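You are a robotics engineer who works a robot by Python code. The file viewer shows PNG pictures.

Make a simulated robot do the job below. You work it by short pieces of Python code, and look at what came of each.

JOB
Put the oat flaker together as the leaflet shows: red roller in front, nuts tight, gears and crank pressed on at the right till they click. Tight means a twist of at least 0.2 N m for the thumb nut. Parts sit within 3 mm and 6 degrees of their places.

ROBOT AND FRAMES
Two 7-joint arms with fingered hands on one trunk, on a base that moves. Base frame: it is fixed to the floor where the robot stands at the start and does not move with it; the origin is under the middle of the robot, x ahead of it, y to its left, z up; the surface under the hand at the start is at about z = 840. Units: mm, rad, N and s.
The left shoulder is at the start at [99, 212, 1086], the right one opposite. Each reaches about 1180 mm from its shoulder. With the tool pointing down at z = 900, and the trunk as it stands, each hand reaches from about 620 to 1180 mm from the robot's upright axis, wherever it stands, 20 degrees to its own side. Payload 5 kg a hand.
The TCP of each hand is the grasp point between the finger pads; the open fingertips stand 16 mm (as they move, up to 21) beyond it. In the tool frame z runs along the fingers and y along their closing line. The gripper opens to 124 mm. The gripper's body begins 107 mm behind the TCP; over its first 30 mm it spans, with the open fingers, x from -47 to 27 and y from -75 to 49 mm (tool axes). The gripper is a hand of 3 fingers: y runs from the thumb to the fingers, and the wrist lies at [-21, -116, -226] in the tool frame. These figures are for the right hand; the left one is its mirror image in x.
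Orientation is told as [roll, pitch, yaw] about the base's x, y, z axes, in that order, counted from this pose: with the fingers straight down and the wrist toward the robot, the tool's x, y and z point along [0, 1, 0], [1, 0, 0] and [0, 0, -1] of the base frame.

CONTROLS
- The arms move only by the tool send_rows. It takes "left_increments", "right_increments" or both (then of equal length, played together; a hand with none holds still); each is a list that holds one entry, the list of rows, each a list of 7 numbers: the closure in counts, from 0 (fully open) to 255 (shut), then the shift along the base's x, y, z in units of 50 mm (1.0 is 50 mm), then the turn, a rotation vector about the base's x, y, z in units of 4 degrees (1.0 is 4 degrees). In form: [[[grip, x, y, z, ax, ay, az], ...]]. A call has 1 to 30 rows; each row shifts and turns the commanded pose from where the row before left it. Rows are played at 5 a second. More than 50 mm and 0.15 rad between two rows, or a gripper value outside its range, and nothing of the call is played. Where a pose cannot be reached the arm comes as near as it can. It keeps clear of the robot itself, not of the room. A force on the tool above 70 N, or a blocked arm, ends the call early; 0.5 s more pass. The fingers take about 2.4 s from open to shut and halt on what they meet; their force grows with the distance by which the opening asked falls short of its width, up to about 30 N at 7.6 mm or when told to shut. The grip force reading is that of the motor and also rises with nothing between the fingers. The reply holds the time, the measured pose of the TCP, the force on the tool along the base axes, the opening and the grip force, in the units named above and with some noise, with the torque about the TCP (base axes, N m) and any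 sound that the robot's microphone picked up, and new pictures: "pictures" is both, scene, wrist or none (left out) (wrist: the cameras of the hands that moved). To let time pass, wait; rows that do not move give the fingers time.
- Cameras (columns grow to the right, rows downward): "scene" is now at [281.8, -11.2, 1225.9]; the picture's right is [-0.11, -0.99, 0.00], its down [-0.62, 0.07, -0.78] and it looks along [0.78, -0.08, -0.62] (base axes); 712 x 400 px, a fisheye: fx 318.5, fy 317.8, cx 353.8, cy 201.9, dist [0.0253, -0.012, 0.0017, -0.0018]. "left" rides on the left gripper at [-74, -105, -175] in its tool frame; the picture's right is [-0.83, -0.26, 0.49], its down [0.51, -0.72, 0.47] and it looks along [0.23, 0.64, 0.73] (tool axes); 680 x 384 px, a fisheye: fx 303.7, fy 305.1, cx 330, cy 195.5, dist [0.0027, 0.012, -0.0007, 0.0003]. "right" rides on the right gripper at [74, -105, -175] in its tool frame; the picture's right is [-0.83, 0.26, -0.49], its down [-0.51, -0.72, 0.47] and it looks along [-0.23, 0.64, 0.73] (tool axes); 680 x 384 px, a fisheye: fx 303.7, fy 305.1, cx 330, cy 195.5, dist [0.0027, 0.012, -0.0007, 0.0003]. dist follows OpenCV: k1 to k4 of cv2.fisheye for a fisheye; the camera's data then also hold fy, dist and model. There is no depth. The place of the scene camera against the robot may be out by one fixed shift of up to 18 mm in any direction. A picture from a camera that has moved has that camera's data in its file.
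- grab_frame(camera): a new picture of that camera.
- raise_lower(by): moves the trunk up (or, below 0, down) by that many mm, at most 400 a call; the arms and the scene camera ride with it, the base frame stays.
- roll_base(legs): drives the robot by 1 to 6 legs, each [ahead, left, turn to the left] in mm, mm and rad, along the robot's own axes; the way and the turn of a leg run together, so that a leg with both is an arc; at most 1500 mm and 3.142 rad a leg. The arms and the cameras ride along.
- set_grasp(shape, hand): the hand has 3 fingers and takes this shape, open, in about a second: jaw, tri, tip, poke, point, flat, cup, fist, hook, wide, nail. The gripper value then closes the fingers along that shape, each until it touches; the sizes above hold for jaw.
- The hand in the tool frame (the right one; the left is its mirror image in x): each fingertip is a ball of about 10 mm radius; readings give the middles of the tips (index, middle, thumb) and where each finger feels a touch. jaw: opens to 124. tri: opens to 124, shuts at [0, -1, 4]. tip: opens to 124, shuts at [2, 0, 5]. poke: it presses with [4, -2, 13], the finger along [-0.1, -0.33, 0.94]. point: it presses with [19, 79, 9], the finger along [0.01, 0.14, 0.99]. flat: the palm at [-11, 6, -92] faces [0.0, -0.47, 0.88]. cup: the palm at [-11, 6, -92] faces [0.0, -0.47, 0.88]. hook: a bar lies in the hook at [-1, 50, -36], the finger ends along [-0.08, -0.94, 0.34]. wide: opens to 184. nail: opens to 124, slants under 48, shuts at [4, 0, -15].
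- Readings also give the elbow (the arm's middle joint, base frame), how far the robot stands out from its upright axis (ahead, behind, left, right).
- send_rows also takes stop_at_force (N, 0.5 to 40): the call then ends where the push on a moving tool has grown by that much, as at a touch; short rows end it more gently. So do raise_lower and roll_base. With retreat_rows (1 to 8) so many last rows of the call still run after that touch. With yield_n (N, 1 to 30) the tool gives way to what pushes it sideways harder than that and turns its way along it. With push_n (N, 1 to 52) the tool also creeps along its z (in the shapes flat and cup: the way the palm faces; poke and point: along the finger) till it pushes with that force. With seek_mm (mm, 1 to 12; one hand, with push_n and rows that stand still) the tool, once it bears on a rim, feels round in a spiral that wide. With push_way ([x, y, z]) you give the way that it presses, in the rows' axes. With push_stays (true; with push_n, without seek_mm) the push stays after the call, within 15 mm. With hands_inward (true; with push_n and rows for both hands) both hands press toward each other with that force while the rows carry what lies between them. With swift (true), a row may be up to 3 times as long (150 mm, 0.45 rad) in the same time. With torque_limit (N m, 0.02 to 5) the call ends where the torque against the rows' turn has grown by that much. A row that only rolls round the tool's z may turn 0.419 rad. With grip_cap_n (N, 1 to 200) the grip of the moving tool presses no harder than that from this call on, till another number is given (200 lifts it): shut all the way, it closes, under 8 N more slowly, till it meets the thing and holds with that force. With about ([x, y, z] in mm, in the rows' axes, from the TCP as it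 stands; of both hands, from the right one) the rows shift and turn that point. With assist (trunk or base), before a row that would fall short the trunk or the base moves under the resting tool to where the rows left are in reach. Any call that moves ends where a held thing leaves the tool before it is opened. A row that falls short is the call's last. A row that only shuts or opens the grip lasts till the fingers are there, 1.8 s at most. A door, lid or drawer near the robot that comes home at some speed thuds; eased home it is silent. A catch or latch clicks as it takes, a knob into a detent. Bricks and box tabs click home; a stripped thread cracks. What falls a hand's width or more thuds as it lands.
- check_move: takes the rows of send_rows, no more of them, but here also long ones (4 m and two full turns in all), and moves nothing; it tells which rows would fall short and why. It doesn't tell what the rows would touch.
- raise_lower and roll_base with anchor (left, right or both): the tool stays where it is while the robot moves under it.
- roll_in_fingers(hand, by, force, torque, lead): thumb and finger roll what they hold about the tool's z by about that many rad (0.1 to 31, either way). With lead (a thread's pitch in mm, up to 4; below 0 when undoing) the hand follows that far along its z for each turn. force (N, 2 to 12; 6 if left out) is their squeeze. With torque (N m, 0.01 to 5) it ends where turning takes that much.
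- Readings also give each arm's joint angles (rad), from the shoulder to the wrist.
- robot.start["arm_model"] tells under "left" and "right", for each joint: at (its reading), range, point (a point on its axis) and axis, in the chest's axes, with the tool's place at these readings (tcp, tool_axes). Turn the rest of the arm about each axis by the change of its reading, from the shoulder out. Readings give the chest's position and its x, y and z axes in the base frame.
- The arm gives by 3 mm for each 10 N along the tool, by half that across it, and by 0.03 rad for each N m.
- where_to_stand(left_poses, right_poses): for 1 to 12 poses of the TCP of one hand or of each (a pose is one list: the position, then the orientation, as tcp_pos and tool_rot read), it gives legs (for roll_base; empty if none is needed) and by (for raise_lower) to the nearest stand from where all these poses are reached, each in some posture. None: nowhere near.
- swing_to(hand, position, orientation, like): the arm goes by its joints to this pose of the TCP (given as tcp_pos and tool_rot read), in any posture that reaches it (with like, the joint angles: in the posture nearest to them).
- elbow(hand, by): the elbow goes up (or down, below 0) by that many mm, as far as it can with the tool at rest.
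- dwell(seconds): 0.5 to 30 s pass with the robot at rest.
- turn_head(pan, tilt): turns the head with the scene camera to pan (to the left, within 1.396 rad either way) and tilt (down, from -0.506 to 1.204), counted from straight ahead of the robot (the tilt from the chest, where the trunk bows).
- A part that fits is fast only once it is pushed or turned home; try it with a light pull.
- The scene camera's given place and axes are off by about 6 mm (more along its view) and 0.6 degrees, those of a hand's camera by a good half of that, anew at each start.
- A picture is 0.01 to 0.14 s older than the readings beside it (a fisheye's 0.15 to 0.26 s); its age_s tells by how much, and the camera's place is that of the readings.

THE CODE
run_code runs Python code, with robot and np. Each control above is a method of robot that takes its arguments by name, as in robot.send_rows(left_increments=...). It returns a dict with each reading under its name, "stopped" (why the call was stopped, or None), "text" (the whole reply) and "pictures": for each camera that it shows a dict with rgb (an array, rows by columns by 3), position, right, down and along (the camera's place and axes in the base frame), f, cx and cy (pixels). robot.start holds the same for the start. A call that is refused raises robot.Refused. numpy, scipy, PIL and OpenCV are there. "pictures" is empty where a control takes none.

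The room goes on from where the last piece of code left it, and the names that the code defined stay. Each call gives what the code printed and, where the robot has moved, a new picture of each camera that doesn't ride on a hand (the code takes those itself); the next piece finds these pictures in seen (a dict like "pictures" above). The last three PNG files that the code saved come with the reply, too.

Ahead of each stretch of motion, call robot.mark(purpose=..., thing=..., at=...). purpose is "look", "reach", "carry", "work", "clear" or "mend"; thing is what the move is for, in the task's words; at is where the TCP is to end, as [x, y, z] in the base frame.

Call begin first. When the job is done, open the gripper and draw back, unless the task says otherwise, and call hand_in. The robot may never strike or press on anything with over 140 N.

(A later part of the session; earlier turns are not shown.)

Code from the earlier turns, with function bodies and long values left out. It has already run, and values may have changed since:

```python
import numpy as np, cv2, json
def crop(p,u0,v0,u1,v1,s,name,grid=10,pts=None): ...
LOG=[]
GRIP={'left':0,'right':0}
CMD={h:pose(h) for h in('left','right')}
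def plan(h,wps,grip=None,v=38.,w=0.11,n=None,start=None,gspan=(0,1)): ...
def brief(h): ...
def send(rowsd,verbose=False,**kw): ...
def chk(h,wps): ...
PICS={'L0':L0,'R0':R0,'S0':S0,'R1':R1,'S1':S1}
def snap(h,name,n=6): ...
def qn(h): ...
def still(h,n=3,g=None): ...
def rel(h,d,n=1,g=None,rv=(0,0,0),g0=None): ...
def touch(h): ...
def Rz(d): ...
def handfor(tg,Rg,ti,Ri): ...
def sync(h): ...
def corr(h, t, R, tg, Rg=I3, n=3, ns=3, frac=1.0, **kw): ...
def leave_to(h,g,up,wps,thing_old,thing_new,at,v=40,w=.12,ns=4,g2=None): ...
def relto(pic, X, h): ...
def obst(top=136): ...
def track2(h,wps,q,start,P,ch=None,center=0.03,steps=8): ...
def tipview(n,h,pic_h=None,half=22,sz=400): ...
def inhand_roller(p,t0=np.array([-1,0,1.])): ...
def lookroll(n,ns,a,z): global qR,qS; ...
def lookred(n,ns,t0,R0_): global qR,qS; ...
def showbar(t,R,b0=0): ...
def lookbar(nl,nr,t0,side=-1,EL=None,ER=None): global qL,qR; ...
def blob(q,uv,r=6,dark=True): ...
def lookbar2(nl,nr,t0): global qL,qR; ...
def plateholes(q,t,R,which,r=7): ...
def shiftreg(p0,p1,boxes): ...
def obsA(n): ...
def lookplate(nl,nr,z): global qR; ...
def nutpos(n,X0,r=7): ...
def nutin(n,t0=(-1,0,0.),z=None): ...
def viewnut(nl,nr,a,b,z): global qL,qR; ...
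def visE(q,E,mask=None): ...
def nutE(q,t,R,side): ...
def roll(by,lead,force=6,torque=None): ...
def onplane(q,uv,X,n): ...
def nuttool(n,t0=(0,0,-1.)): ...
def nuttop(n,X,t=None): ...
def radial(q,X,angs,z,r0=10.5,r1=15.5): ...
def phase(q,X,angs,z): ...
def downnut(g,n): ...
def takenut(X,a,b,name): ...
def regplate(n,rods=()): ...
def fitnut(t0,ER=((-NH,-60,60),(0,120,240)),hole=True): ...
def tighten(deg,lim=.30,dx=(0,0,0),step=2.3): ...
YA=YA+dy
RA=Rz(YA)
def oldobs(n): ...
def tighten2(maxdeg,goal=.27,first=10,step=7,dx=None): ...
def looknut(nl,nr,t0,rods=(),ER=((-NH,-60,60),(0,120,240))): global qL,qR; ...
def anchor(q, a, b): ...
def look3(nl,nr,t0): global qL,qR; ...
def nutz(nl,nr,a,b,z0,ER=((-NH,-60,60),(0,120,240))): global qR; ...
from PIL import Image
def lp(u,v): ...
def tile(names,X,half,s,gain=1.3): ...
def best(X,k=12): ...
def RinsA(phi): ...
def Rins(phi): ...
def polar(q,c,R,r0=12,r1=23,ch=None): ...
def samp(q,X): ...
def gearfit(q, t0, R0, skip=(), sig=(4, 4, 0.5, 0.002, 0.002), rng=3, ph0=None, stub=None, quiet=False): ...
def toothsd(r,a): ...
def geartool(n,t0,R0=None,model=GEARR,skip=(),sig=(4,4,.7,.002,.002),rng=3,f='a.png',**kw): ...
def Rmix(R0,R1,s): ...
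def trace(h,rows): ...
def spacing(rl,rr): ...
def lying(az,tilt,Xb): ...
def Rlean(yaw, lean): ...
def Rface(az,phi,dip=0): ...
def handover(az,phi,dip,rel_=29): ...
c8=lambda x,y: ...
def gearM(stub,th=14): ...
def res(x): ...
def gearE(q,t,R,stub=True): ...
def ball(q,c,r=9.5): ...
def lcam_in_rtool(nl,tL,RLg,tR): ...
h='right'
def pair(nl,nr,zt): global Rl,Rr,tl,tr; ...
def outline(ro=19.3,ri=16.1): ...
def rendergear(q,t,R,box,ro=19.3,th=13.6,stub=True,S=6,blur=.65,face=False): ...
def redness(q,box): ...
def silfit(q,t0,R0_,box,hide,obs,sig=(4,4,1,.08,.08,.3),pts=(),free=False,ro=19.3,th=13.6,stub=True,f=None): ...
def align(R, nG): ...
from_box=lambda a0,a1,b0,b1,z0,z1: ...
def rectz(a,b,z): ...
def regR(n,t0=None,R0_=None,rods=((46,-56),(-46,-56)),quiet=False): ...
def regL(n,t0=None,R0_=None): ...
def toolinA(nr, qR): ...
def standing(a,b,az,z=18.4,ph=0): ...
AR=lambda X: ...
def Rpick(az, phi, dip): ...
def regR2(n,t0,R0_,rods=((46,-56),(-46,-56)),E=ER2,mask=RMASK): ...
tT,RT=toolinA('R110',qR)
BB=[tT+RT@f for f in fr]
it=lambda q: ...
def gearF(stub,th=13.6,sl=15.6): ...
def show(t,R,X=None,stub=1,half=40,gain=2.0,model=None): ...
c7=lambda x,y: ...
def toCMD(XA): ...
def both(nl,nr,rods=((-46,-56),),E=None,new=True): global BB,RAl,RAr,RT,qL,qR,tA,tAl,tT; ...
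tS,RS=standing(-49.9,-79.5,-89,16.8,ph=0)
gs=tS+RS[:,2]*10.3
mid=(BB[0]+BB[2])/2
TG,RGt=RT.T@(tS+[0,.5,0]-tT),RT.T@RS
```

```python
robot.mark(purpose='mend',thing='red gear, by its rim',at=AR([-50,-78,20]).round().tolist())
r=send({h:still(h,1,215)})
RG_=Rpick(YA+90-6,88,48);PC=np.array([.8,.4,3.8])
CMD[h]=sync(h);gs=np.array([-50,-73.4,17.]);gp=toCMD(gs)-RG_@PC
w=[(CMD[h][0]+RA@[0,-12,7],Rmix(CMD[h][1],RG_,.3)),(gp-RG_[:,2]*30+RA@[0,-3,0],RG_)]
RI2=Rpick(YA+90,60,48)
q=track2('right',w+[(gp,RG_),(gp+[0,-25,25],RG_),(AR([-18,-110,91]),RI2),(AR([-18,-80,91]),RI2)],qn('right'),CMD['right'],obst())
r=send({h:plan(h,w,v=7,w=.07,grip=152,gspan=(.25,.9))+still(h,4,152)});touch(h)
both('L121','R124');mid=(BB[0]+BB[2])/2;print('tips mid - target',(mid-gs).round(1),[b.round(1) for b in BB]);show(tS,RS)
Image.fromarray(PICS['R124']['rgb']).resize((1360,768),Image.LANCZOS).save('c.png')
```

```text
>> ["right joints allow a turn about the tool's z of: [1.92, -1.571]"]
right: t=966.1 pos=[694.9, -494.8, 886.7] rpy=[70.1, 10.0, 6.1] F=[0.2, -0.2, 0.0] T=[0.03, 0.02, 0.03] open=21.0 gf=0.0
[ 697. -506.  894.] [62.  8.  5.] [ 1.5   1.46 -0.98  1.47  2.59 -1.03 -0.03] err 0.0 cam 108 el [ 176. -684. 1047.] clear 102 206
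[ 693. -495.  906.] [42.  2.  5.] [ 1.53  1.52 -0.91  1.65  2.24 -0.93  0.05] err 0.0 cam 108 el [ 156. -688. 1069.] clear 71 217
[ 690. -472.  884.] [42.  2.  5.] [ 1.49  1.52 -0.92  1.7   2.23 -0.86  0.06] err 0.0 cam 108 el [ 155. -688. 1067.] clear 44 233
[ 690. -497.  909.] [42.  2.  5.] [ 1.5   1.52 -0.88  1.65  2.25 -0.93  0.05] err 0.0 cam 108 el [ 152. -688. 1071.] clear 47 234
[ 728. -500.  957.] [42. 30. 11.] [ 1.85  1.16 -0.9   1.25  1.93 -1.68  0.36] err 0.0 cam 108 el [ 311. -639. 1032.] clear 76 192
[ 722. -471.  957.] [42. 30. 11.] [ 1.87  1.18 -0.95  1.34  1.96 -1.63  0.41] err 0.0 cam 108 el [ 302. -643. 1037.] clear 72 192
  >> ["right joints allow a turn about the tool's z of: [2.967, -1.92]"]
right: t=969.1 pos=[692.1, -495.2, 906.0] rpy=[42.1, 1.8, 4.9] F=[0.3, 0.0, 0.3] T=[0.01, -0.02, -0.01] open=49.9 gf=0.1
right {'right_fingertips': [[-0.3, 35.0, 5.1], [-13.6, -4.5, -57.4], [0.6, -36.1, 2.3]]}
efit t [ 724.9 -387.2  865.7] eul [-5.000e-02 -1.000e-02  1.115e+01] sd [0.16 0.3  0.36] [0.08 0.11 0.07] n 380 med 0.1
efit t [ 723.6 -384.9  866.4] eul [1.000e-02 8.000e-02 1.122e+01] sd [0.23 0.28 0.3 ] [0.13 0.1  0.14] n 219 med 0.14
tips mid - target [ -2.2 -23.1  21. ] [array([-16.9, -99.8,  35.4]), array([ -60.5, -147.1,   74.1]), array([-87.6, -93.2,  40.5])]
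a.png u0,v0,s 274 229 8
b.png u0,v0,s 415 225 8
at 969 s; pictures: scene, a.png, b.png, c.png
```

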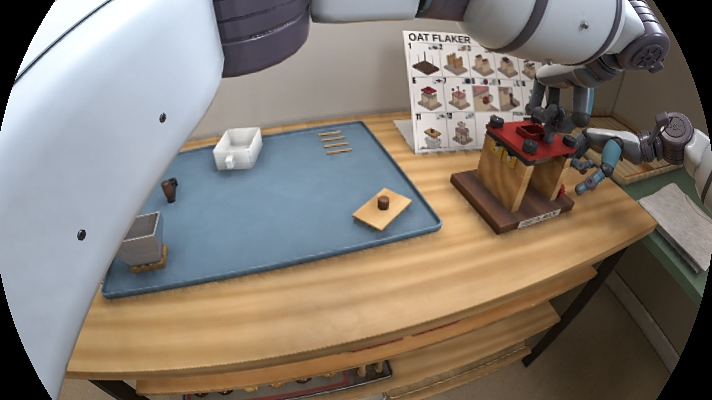

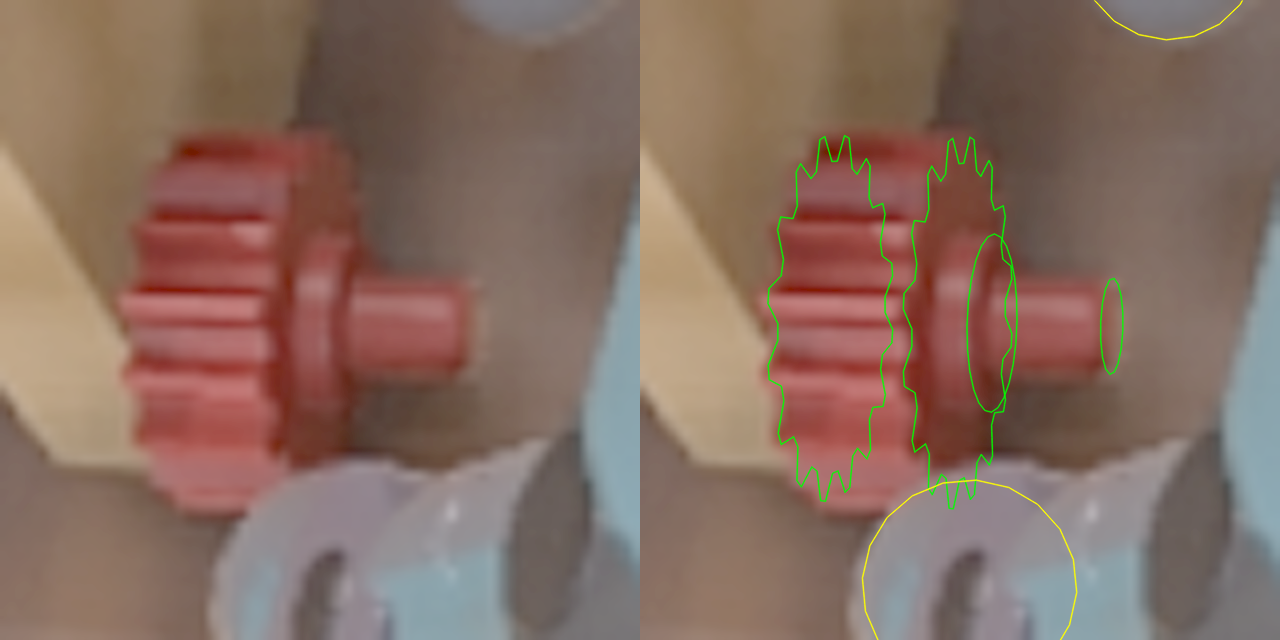

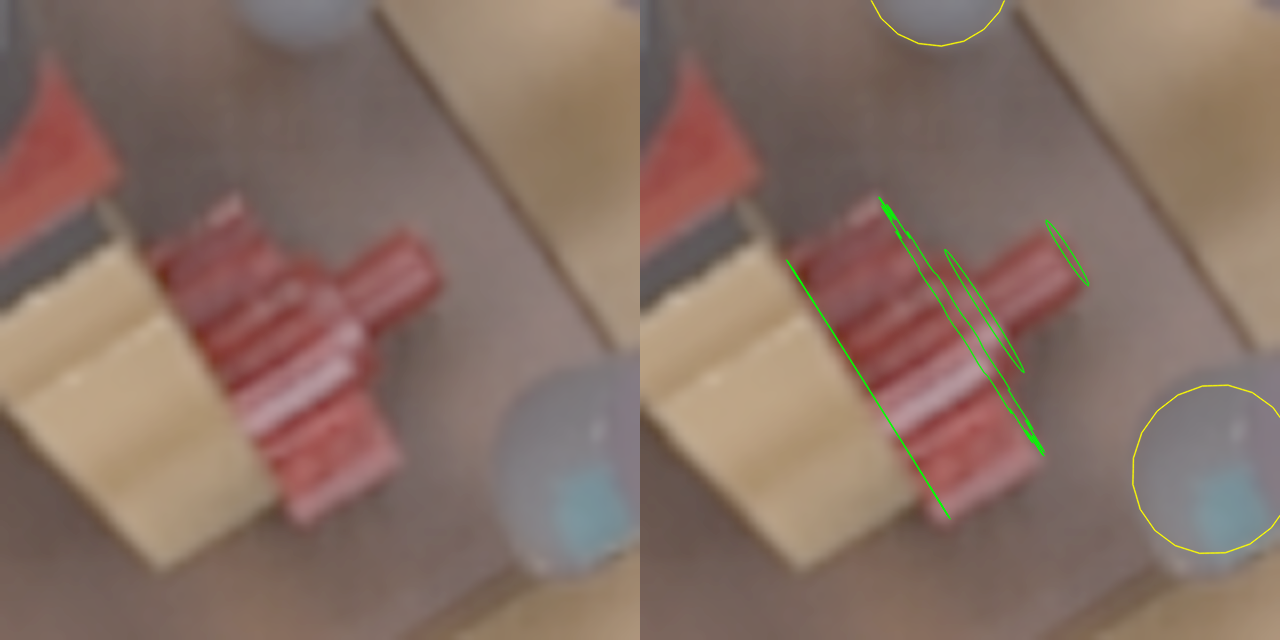

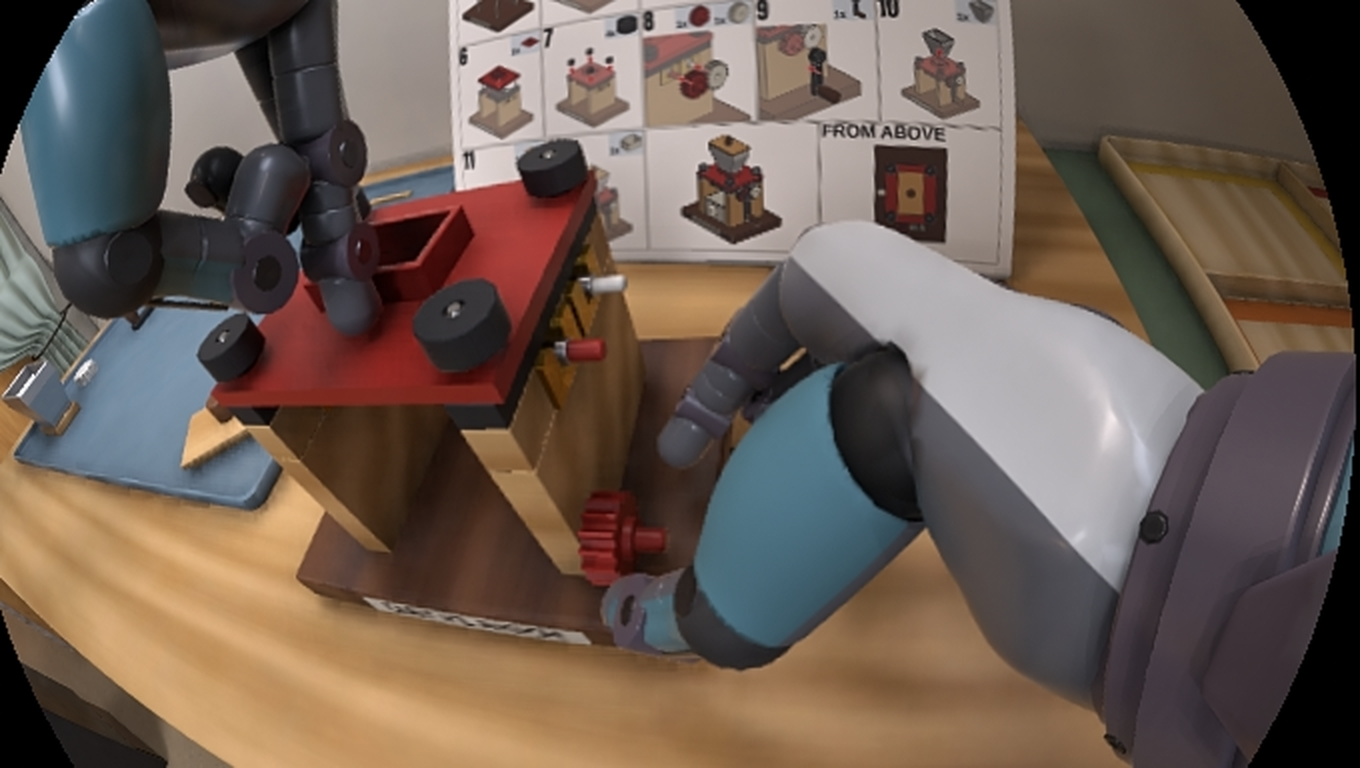

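```python
import inspect
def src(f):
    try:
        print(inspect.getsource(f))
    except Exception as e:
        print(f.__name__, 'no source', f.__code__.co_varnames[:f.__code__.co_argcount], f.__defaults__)
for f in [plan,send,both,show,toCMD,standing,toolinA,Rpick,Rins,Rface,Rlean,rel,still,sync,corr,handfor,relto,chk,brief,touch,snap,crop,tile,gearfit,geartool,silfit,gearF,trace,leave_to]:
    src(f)
print(CMD,GRIP)
```

```text
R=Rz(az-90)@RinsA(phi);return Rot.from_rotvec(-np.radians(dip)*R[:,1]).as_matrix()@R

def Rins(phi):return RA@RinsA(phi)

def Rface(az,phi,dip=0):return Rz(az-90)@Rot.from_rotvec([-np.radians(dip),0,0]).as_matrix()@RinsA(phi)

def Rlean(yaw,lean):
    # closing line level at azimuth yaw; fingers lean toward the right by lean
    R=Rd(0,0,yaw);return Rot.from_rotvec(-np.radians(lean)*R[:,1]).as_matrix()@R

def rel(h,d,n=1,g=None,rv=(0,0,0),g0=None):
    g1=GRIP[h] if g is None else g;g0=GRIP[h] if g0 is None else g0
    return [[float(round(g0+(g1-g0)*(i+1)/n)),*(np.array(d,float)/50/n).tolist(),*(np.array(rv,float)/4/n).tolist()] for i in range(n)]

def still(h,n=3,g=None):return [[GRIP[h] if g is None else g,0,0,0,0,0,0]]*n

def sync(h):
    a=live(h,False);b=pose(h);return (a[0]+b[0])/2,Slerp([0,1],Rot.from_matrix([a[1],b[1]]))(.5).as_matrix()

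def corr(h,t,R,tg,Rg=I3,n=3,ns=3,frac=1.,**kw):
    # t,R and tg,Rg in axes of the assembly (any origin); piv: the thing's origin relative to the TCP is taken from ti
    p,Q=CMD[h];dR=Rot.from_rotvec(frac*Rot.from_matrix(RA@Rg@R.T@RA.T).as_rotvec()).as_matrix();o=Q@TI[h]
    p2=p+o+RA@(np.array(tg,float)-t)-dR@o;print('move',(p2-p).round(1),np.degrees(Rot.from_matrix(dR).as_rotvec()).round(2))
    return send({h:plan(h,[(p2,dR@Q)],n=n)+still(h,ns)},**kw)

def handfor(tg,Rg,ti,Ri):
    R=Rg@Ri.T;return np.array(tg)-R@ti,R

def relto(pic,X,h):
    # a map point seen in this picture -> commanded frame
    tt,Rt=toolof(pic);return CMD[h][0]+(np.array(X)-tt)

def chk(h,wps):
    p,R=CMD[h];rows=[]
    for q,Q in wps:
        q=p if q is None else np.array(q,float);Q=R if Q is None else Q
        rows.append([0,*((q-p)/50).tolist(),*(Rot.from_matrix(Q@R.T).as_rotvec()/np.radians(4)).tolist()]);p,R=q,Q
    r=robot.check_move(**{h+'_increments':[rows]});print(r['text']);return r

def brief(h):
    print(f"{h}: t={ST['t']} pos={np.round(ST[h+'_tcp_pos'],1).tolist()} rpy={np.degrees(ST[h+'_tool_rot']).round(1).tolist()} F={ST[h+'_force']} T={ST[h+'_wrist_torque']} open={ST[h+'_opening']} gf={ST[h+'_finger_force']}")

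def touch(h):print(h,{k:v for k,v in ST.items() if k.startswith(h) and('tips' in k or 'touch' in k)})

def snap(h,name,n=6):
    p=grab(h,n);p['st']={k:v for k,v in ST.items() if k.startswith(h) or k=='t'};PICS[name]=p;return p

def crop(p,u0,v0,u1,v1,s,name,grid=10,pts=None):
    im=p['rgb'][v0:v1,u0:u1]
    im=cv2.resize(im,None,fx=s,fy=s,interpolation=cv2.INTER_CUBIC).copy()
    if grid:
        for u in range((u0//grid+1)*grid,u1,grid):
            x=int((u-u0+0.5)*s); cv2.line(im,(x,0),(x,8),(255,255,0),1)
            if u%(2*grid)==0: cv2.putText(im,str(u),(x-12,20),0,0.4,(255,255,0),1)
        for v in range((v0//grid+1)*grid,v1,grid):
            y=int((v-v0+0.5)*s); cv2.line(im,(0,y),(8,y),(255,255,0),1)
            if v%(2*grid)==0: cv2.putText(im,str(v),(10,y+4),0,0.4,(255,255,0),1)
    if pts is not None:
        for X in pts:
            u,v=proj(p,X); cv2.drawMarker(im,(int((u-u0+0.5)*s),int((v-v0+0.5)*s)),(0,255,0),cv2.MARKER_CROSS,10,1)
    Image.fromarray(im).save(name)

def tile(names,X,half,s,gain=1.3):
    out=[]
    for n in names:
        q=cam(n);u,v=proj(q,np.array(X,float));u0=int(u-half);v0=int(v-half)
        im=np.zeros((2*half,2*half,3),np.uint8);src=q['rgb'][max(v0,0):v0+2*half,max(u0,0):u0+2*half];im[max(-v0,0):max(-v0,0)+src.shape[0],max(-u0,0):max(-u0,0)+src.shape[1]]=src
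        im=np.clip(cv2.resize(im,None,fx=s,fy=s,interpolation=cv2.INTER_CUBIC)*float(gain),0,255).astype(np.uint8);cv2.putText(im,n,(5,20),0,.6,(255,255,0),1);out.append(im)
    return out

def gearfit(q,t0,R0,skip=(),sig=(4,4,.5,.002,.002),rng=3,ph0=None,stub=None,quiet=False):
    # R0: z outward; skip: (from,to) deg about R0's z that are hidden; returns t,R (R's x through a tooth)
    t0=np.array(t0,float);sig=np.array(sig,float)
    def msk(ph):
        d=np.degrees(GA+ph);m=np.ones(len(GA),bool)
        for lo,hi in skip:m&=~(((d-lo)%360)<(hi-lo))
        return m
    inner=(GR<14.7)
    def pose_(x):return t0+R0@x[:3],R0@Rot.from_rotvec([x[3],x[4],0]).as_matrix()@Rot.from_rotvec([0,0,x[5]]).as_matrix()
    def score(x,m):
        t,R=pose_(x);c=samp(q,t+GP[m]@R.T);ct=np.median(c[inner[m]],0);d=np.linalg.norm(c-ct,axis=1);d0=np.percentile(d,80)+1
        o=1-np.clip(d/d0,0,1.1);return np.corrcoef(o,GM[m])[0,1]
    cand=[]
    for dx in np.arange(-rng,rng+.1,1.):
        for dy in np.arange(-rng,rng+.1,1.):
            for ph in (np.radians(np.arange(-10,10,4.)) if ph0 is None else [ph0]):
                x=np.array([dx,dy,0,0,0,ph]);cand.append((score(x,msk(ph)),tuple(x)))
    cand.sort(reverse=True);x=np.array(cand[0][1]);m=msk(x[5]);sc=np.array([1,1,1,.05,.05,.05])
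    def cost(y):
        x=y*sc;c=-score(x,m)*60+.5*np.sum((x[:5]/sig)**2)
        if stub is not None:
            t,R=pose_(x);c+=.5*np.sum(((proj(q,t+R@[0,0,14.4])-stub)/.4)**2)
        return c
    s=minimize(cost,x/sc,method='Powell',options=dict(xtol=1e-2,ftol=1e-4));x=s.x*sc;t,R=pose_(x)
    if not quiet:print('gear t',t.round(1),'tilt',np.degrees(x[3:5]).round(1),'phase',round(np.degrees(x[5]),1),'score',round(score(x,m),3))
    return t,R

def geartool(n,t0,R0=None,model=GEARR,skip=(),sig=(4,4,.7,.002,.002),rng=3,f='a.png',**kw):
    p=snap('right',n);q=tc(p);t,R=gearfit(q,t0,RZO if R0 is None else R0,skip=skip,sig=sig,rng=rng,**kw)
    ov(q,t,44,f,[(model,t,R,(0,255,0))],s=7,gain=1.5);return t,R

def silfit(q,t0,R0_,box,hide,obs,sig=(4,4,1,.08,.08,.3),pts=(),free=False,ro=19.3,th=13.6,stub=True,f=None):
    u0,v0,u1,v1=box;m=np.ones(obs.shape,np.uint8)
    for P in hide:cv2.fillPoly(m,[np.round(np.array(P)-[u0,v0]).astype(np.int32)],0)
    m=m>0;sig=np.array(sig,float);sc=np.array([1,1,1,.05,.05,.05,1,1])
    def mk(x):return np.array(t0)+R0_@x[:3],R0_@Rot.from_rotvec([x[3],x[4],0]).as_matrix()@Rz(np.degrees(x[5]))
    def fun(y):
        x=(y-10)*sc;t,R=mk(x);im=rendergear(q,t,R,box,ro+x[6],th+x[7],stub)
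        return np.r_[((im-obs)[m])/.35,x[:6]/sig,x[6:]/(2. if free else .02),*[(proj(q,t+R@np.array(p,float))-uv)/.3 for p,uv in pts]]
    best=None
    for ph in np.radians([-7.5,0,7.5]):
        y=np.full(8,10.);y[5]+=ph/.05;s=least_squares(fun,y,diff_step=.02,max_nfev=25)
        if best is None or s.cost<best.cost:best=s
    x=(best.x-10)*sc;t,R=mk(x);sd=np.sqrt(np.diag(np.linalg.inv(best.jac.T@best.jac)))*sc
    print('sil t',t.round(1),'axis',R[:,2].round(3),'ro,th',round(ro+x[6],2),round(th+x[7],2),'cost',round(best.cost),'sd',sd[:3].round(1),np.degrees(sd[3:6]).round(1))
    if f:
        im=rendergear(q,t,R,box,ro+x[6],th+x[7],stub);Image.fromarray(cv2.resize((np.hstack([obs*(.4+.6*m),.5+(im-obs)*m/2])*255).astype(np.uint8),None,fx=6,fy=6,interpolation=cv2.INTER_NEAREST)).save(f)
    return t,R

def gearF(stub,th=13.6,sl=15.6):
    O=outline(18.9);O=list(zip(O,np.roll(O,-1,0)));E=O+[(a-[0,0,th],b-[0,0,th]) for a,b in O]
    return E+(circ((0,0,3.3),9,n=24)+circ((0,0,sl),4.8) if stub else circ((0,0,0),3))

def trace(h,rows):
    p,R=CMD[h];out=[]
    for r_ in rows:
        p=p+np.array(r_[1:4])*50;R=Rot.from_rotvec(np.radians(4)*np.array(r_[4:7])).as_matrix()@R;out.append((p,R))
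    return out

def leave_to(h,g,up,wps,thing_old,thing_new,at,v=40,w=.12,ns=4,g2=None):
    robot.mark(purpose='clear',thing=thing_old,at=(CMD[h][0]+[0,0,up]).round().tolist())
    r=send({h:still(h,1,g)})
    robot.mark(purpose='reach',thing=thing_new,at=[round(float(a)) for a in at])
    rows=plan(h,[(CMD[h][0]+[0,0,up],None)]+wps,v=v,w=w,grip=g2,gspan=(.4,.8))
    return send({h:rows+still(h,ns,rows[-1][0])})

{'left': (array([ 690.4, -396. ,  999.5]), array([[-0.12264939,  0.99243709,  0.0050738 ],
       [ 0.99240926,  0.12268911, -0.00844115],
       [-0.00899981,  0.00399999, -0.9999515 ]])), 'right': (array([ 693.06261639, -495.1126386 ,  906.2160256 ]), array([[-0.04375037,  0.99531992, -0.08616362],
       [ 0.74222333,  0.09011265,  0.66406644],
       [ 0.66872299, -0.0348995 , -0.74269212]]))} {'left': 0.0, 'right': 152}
at 969 s; pictures: none, as the robot has not moved
```

```python
both('L122','R125')
print(tT.round(1),[b.round(1) for b in BB])
show(tS,RS,half=53)
Image.fromarray(np.vstack([np.clip(PICS['L122']['rgb']*1.3,0,255).astype(np.uint8),np.clip(PICS['R125']['rgb']*1.3,0,255).astype(np.uint8)])).resize((1020,1152)).save('c.png')
brief('right');brief('left');touch('right')
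```

```text
efit t [ 724.9 -387.2  865.7] eul [-5.000e-02 -1.000e-02  1.115e+01] sd [0.17 0.3  0.36] [0.08 0.11 0.07] n 377 med 0.1
efit t [ 723.6 -384.9  866.4] eul [1.000e-02 8.000e-02 1.122e+01] sd [0.23 0.28 0.3 ] [0.13 0.1  0.14] n 219 med 0.13
[-53.1 -99.   40.6] [array([-16.9, -99.8,  35.4]), array([ -60.5, -147.1,   74.1]), array([-87.6, -93.2,  40.5])]
a.png u0,v0,s 261 216 6
b.png u0,v0,s 402 212 6
right: t=969.1 pos=[692.1, -495.2, 906.0] rpy=[42.1, 1.8, 4.9] F=[0.3, 0.0, 0.3] T=[0.01, -0.02, -0.01] open=49.9 gf=0.1
left: t=969.1 pos=[691.6, -396.3, 1000.1] rpy=[-0.4, -0.2, 7.0] F=[-0.2, 0.0, -0.1] T=[-0.04, 0.01, 0.01] open=0.2 gf=0.2
right {'right_fingertips': [[-0.3, 35.0, 5.1], [-13.6, -4.5, -57.4], [0.6, -36.1, 2.3]]}
at 969 s; pictures: a.png, b.png, c.png
```

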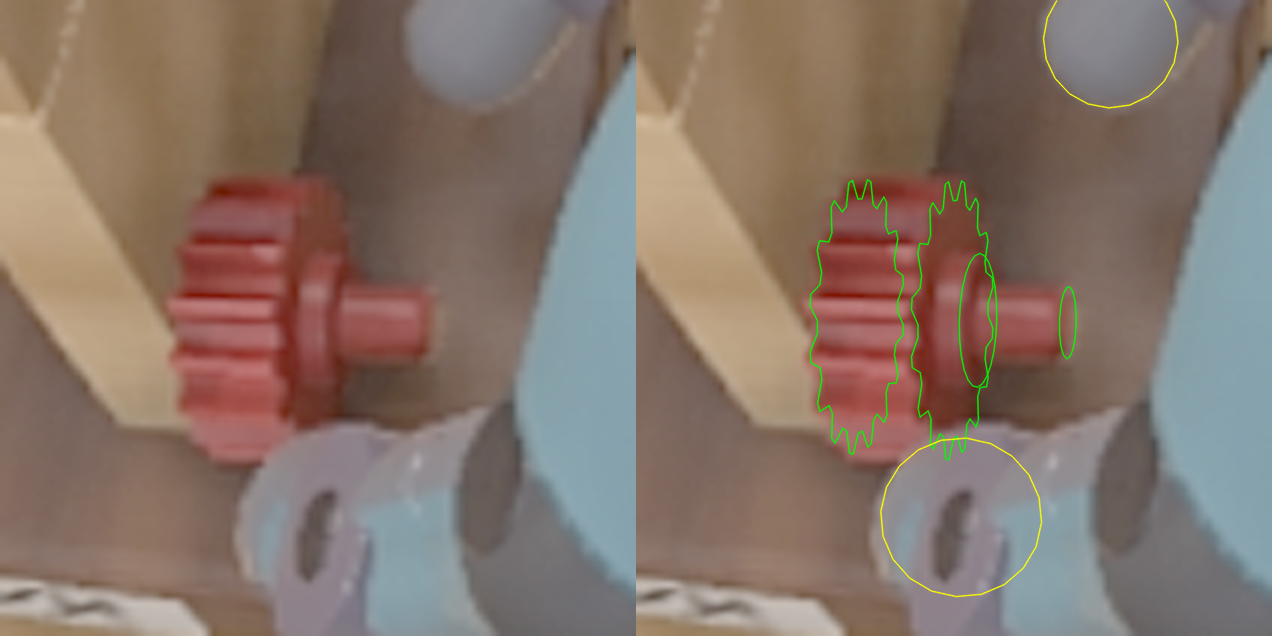

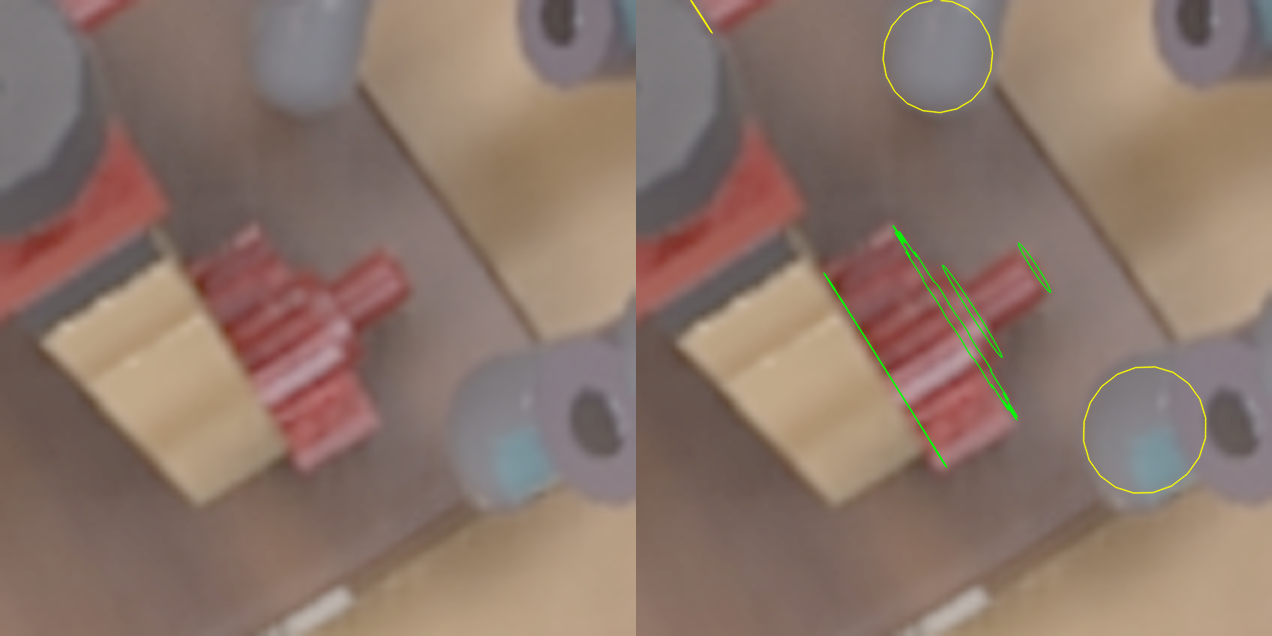

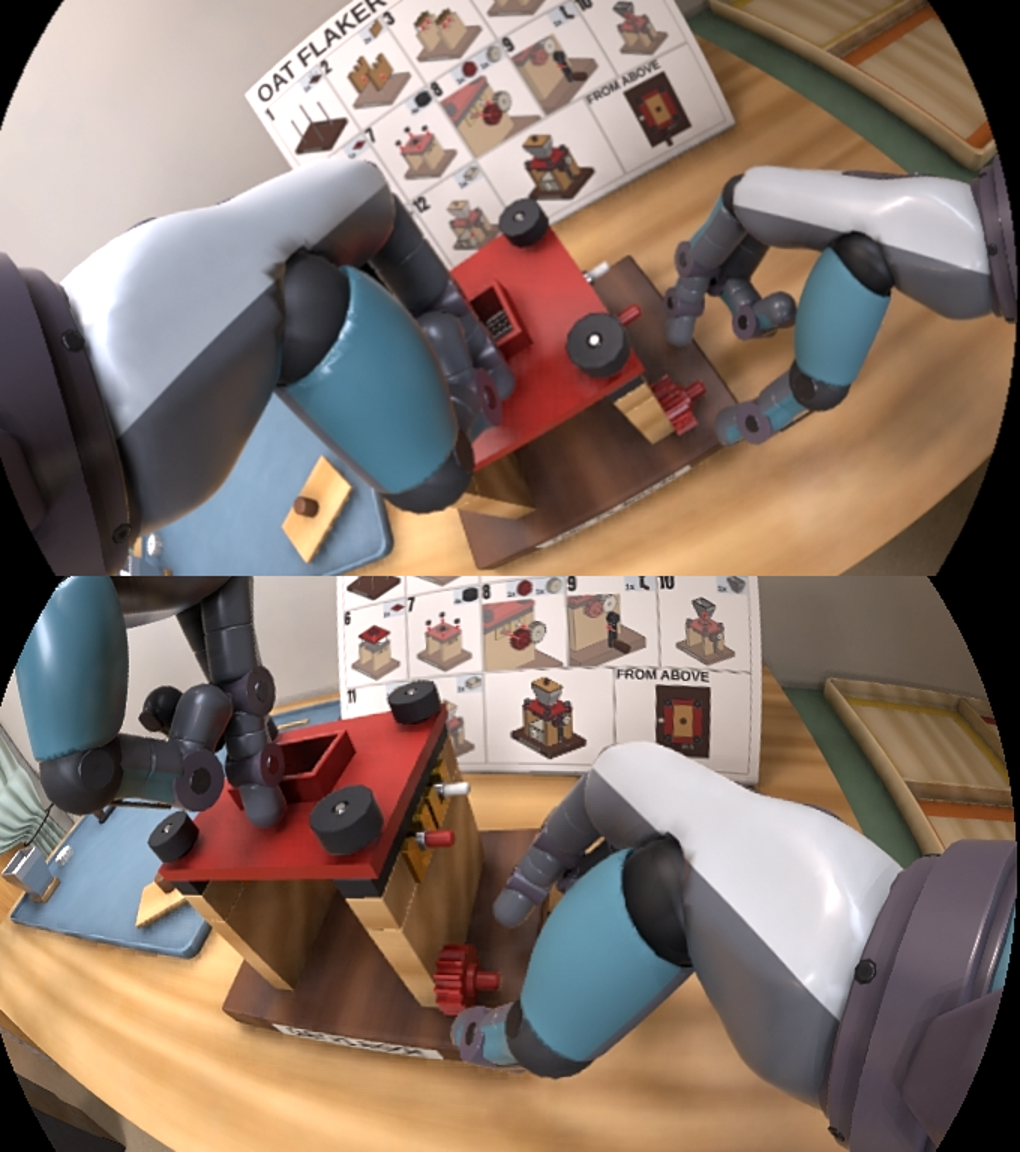

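```python
h='right'
Rn=Rz(2)@CMD[h][1]
mid=(BB[0]+BB[2])/2
gs=np.array([-50.0,-74.2,16.8])
o=CMD[h][1].T@RA@(mid-tT)
tgt=toCMD(gs)-Rn@o
print(mid.round(1),o.round(1),tgt.round(1))
robot.mark(purpose='mend',thing='red gear',at=tgt.round().tolist())
r=send({h:plan(h,[(tgt,Rn)],v=5)+still(h,3)},stop_at_force=2.5)
touch(h)
both('L123','R126');print([b.round(1) for b in BB]);show(tS,RS,half=53)
```

```text
[-52.2 -96.5  38. ] [0.2 0.7 3.7] [ 691.  -472.8  885. ]
  >> ["right joints allow a turn about the tool's z of: [2.967, -1.92]"]
right: t=971.8 pos=[691.4, -471.8, 885.6] rpy=[42.0, 1.9, 7.3] F=[0.9, 0.2, 0.0] T=[0.0, 0.02, 0.01] open=49.9 gf=0.0
right {'right_fingertips': [[-0.3, 35.0, 5.1], [-13.6, -4.5, -57.4], [0.6, -36.1, 2.3]]}
efit t [ 724.7 -387.6  865.7] eul [-0.17 -0.04 11.22] sd [0.14 0.24 0.3 ] [0.08 0.11 0.06] n 412 med 0.12
efit t [ 723.5 -384.9  866.5] eul [-1.000e-02  8.000e-02  1.118e+01] sd [0.23 0.28 0.3 ] [0.13 0.1  0.14] n 219 med 0.16
[array([-13. , -75.8,  14.1]), array([ -54.8, -124.7,   52.8]), array([-83.9, -72. ,  19.2])]
a.png u0,v0,s 282 208 6
b.png u0,v0,s 402 212 6
at 972 s; pictures: scene, a.png, b.png
```

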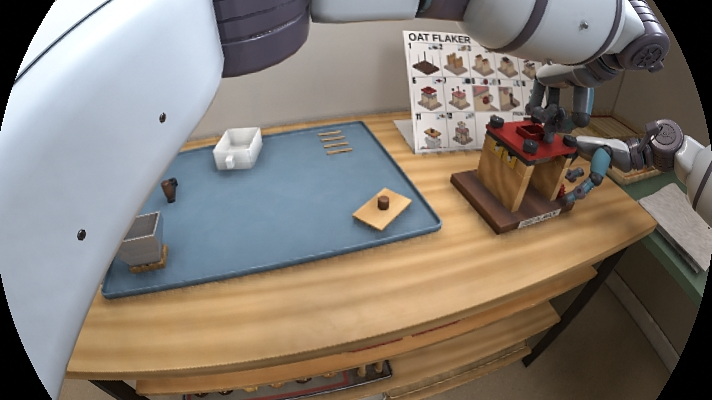

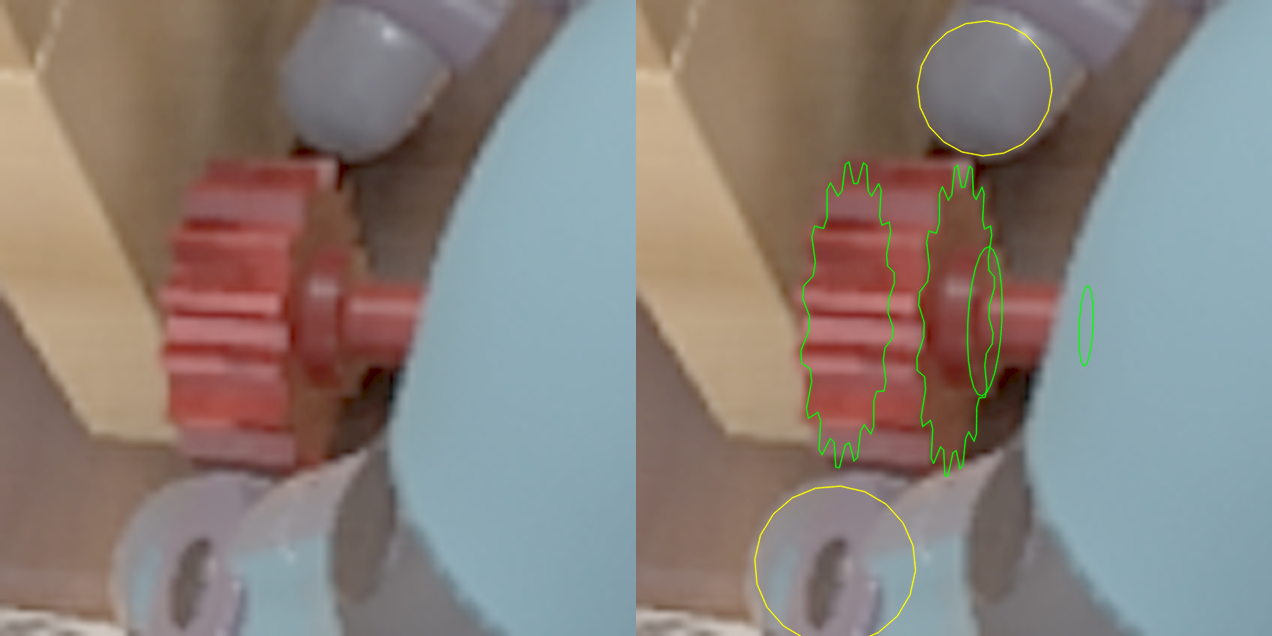

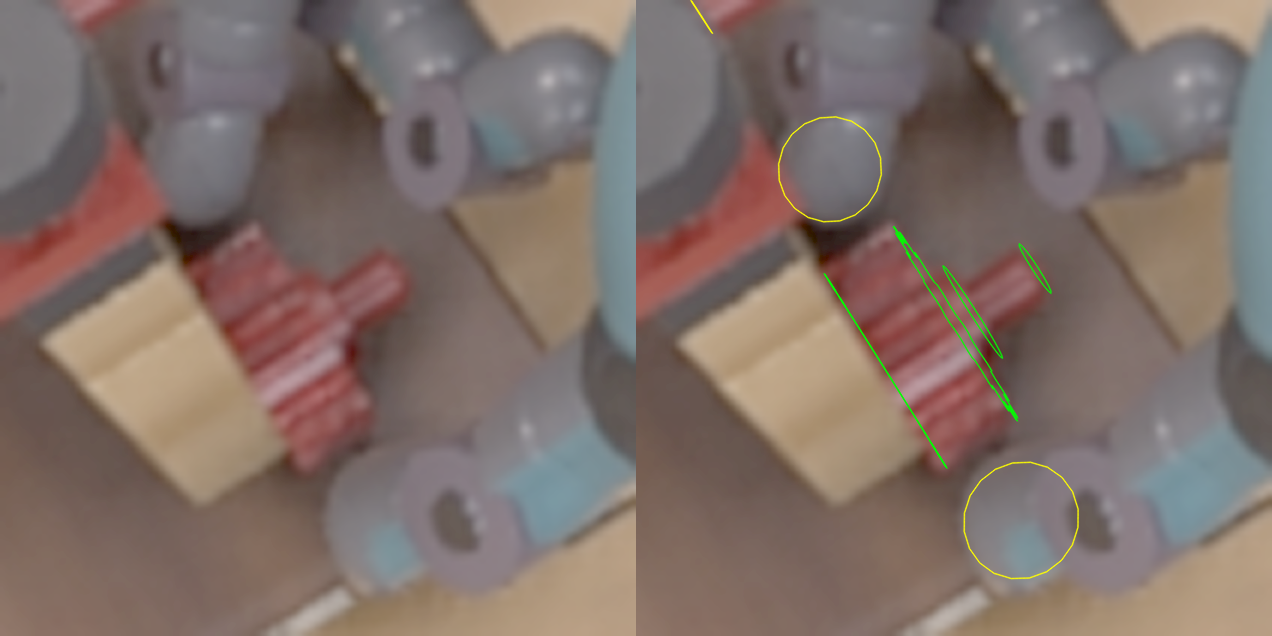

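```python
CMD[h]=sync(h)
r=send({h:rel(h,RA@[-1.6,0,0],2,g=166)+still(h,1,255)+still(h,4,255)},grip_cap_n=5)
touch(h)
both('L124','R127');print([b.round(1) for b in BB]);show(tS,RS,half=53)
```

```text
>> ["right joints allow a turn about the tool's z of: [3.142, -1.92]"]
right: t=974.7 pos=[688.0, -473.7, 884.9] rpy=[41.9, 1.9, 7.1] F=[0.2, -2.7, 1.6] T=[0.08, 0.02, -0.05] open=27.8 gf=5.6
right {'right_fingertips': [[1.9, 21.9, 4.4], [-12.8, -3.0, -67.0], [1.1, -27.2, 4.4]], 'right_touch': [[4.0, 19.0, 9.8], None, [0.4, -17.6, 4.6]]}
efit t [ 724.2 -387.1  865.5] eul [-0.09  0.06 11.15] sd [0.14 0.24 0.3 ] [0.08 0.1  0.06] n 412 med 0.1
efit t [ 723.2 -385.3  867.2] eul [-0.05  0.1  11.15] sd [0.23 0.29 0.31] [0.13 0.1  0.14] n 219 med 0.15
[array([-28.7, -75. ,  16.9]), array([ -56.5, -132. ,   60.7]), array([-77.7, -72.1,  17.9])]
a.png u0,v0,s 281 205 6
b.png u0,v0,s 402 212 6
at 975 s; pictures: scene, a.png, b.png
```

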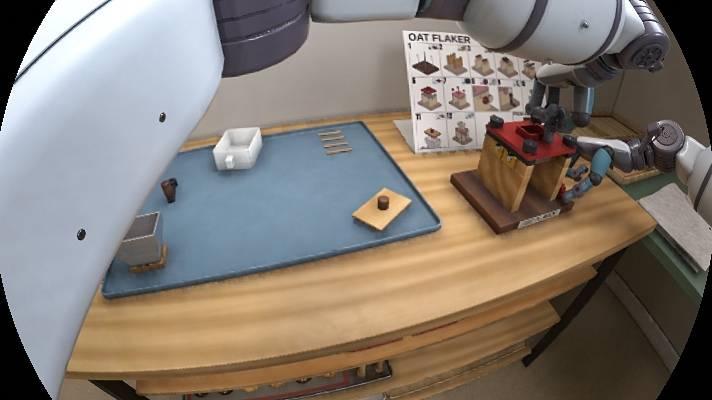

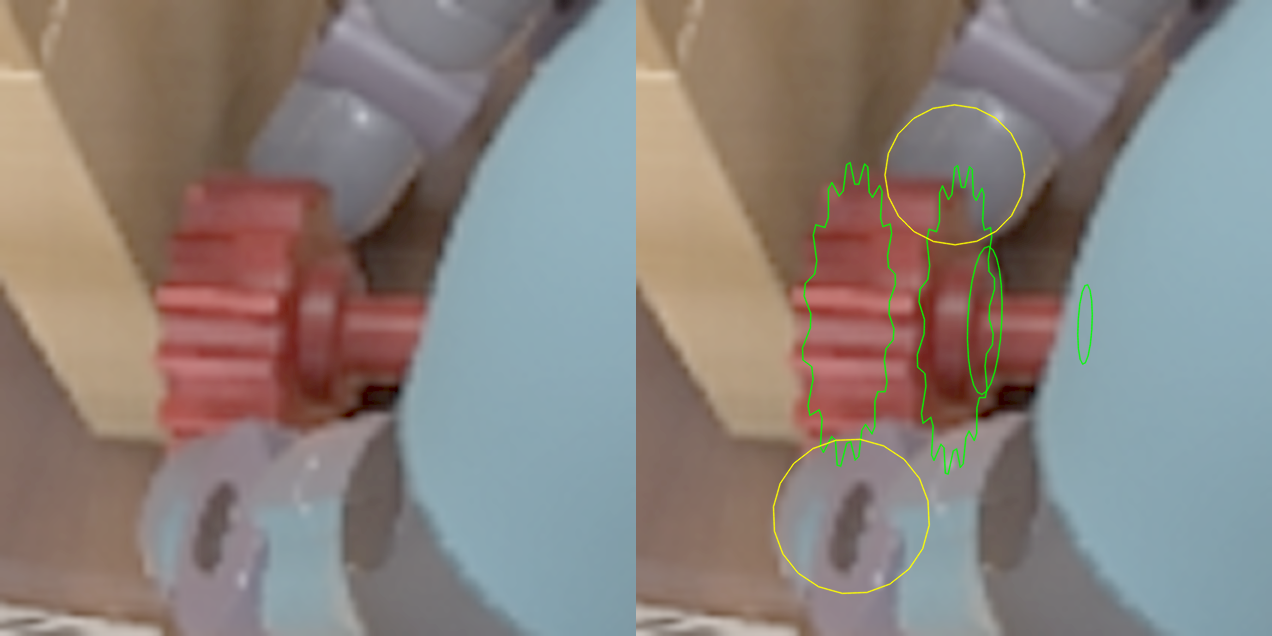

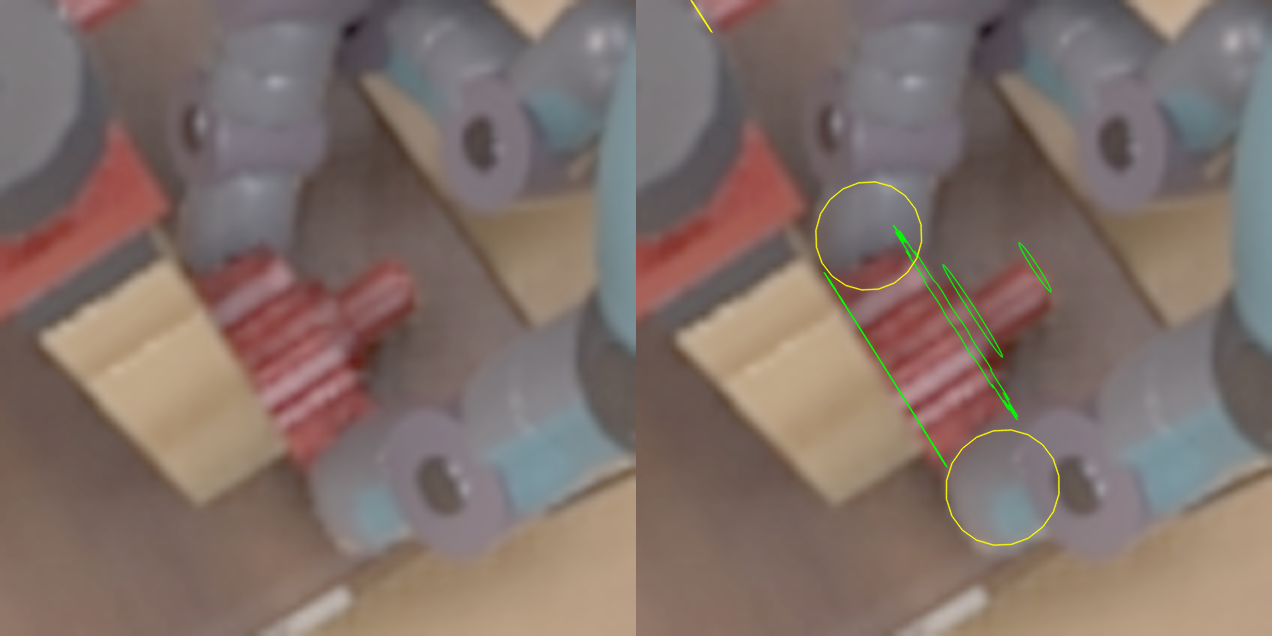

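```python
for l in LOG:
    if l['t']>820:
        for hh in('left','right'):
            if l.get(hh+'_touch') and l[hh+'_opening']>12:
                print(l['t'],hh,l[hh+'_opening'],l[hh+'_finger_force'],l[hh+'_fingertips'][0],l[hh+'_fingertips'][2],l[hh+'_touch'])
```

```text
845.3 left 18.5 25.0 [-2.5, 16.7, 5.2] [-0.1, -21.3, 2.5] [[-1.1, 11.1, 5.3], None, [-0.1, -13.8, 3.2]]
847.4 left 18.4 24.6 [-2.2, 17.6, 4.9] [-2.4, -20.9, 3.9] [[-2.4, 12.7, 5.0], None, [-1.9, -14.0, 3.0]]
848.6 left 18.8 25.1 [-2.2, 17.6, 4.9] [-1.7, -21.2, 3.1] [[-2.7, 12.1, 5.8], None, [-0.7, -13.5, 3.5]]
849.7 left 19.4 24.9 [-2.2, 17.6, 4.9] [-1.7, -21.2, 3.1] [[-2.5, 12.1, 5.0], None, [-0.1, -13.8, 3.3]]
850.2 left 19.4 24.6 [-2.2, 17.6, 4.9] [-1.7, -21.2, 3.1] [[-2.7, 12.1, 5.2], None, [-1.8, -13.8, 2.6]]
869.8 right 24.9 11.4 [13.2, 20.4, 4.6] [0.9, -24.9, 3.3] [[10.1, 13.0, 5.5], [-9.9, 14.9, 4.5], [-2.0, -18.7, 5.7]]
871.1 right 24.6 11.5 [13.2, 20.4, 4.6] [-0.1, -25.8, 2.6] [[10.2, 12.9, 5.6], [-10.0, 14.2, 5.3], [-1.7, -18.4, 6.0]]
872.7 right 24.6 11.3 [13.2, 20.4, 4.6] [-0.1, -25.8, 2.6] [[9.7, 12.7, 5.7], [-10.1, 13.6, 5.1], [-2.1, -17.8, 6.0]]
889.7 left 31.7 7.9 [-1.8, 23.1, 4.8] [-0.5, -26.9, 2.5] [[-1.2, 15.9, 7.2], None, [1.2, -19.0, 4.6]]
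891.2 left 31.7 7.9 [-1.8, 23.1, 4.8] [-0.5, -26.9, 2.5] [[-1.0, 15.6, 6.7], None, [0.2, -18.6, 4.9]]
895.5 left 32.3 8.5 [-1.8, 23.1, 4.8] [-0.9, -27.6, 3.0] [[-1.5, 15.5, 5.1], None, [1.5, -19.3, 5.1]]
898.4 left 31.0 8.1 [-1.8, 23.1, 4.8] [0.3, -27.7, 3.1] [[-1.6, 15.7, 7.5], None, [1.3, -19.2, 4.9]]
900.5 left 31.0 7.6 [-1.5, 21.4, 4.7] [0.3, -27.7, 3.1] [[-0.9, 16.0, 7.3], None, [1.0, -19.4, 4.8]]
900.5 right 26.8 4.8 [11.9, 19.3, 5.2] [0.0, -27.9, 3.2] [[9.0, 12.4, 4.7], [-7.4, 14.6, 4.9], [-1.1, -19.4, 3.7]]
901.0 left 31.1 8.0 [-1.6, 22.6, 5.1] [-0.8, -26.8, 2.9] [[-1.0, 16.6, 7.3], None, [0.6, -18.7, 5.1]]
901.0 right 24.3 6.1 [11.9, 19.3, 5.2] [-0.2, -27.1, 4.0] [[9.5, 11.6, 5.2], [-7.4, 14.1, 5.0], [-1.4, -17.1, 4.1]]
902.6 right 24.1 6.6 [12.4, 17.5, 4.8] [-2.0, -26.7, 4.4] [[8.0, 12.6, 5.0], [-7.5, 14.9, 4.7], [-0.3, -18.2, 3.8]]
904.7 right 23.4 6.4 [10.9, 19.5, 4.9] [0.0, -27.1, 3.9] [[8.7, 11.7, 4.9], [-8.3, 14.0, 6.0], [-0.3, -18.0, 4.3]]
906.3 right 23.4 5.9 [10.9, 19.5, 4.9] [0.0, -27.1, 3.9] [[9.0, 12.6, 5.8], [-8.2, 13.6, 5.4], [-1.3, -17.4, 4.3]]
911.2 right 24.1 6.2 [13.6, 18.3, 4.6] [0.0, -27.1, 3.9] [[9.2, 11.9, 5.4], [-7.3, 13.7, 4.8], [-0.7, -17.7, 4.3]]
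915.7 right 24.7 6.2 [11.9, 19.3, 4.6] [0.8, -26.6, 2.7] [[7.3, 13.2, 5.1], [-7.9, 13.6, 3.7], [-0.1, -18.7, 3.5]]
933.4 right 20.6 6.6 [3.3, 16.5, 5.1] [0.3, -19.8, 2.1] [[3.2, 11.8, 8.4], None, [0.8, -14.0, 5.1]]
974.7 right 27.8 5.6 [1.9, 21.9, 4.4] [1.1, -27.2, 4.4] [[4.0, 19.0, 9.8], None, [0.4, -17.6, 4.6]]
at 975 s; pictures: none, as the robot has not moved
```

```python
r=send({h:plan(h,[(CMD[h][0]+RA@[0,-12,10],None)],v=4)+still(h,3)},grip_cap_n=5)
touch(h)
both('L125','R128');print([b.round(1) for b in BB])
mid=(BB[0]+BB[2])/2
tS2=mid+[0.5,-5.6,-0.5]
show(tS2,RS,half=53)
```

```text
DEV right [-0.1 -2.8  0.2] 0.003
  >> ["right joints allow a turn about the tool's z of: [2.967, -1.92]"]
right: t=977.0 pos=[692.0, -486.8, 895.6] rpy=[41.9, 2.1, 7.2] F=[0.5, -4.1, 2.5] T=[0.0, 0.0, -0.02] open=6.2 gf=3.1
right {'right_fingertips': [[2.8, 11.5, 5.5], [-12.7, -4.8, -59.8], [-0.6, -15.2, 3.8]], 'right_touch': [[3.8, 13.0, 16.0], None, [1.6, -18.0, 15.3]]}
efit t [ 725.2 -387.4  865.9] eul [-0.04  0.1  11.19] sd [0.16 0.26 0.31] [0.08 0.12 0.06] n 394 med 0.1
efit t [ 723.5 -384.9  866.3] eul [-0.02  0.11 11.17] sd [0.23 0.28 0.3 ] [0.13 0.1  0.15] n 207 med 0.2
[array([-38.5, -85.1,  26.7]), array([ -57.5, -139.2,   65.1]), array([-65.4, -86.8,  26.4])]
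a.png u0,v0,s 281 207 6
b.png u0,v0,s 412 204 6
at 977 s; pictures: scene, a.png, b.png
```

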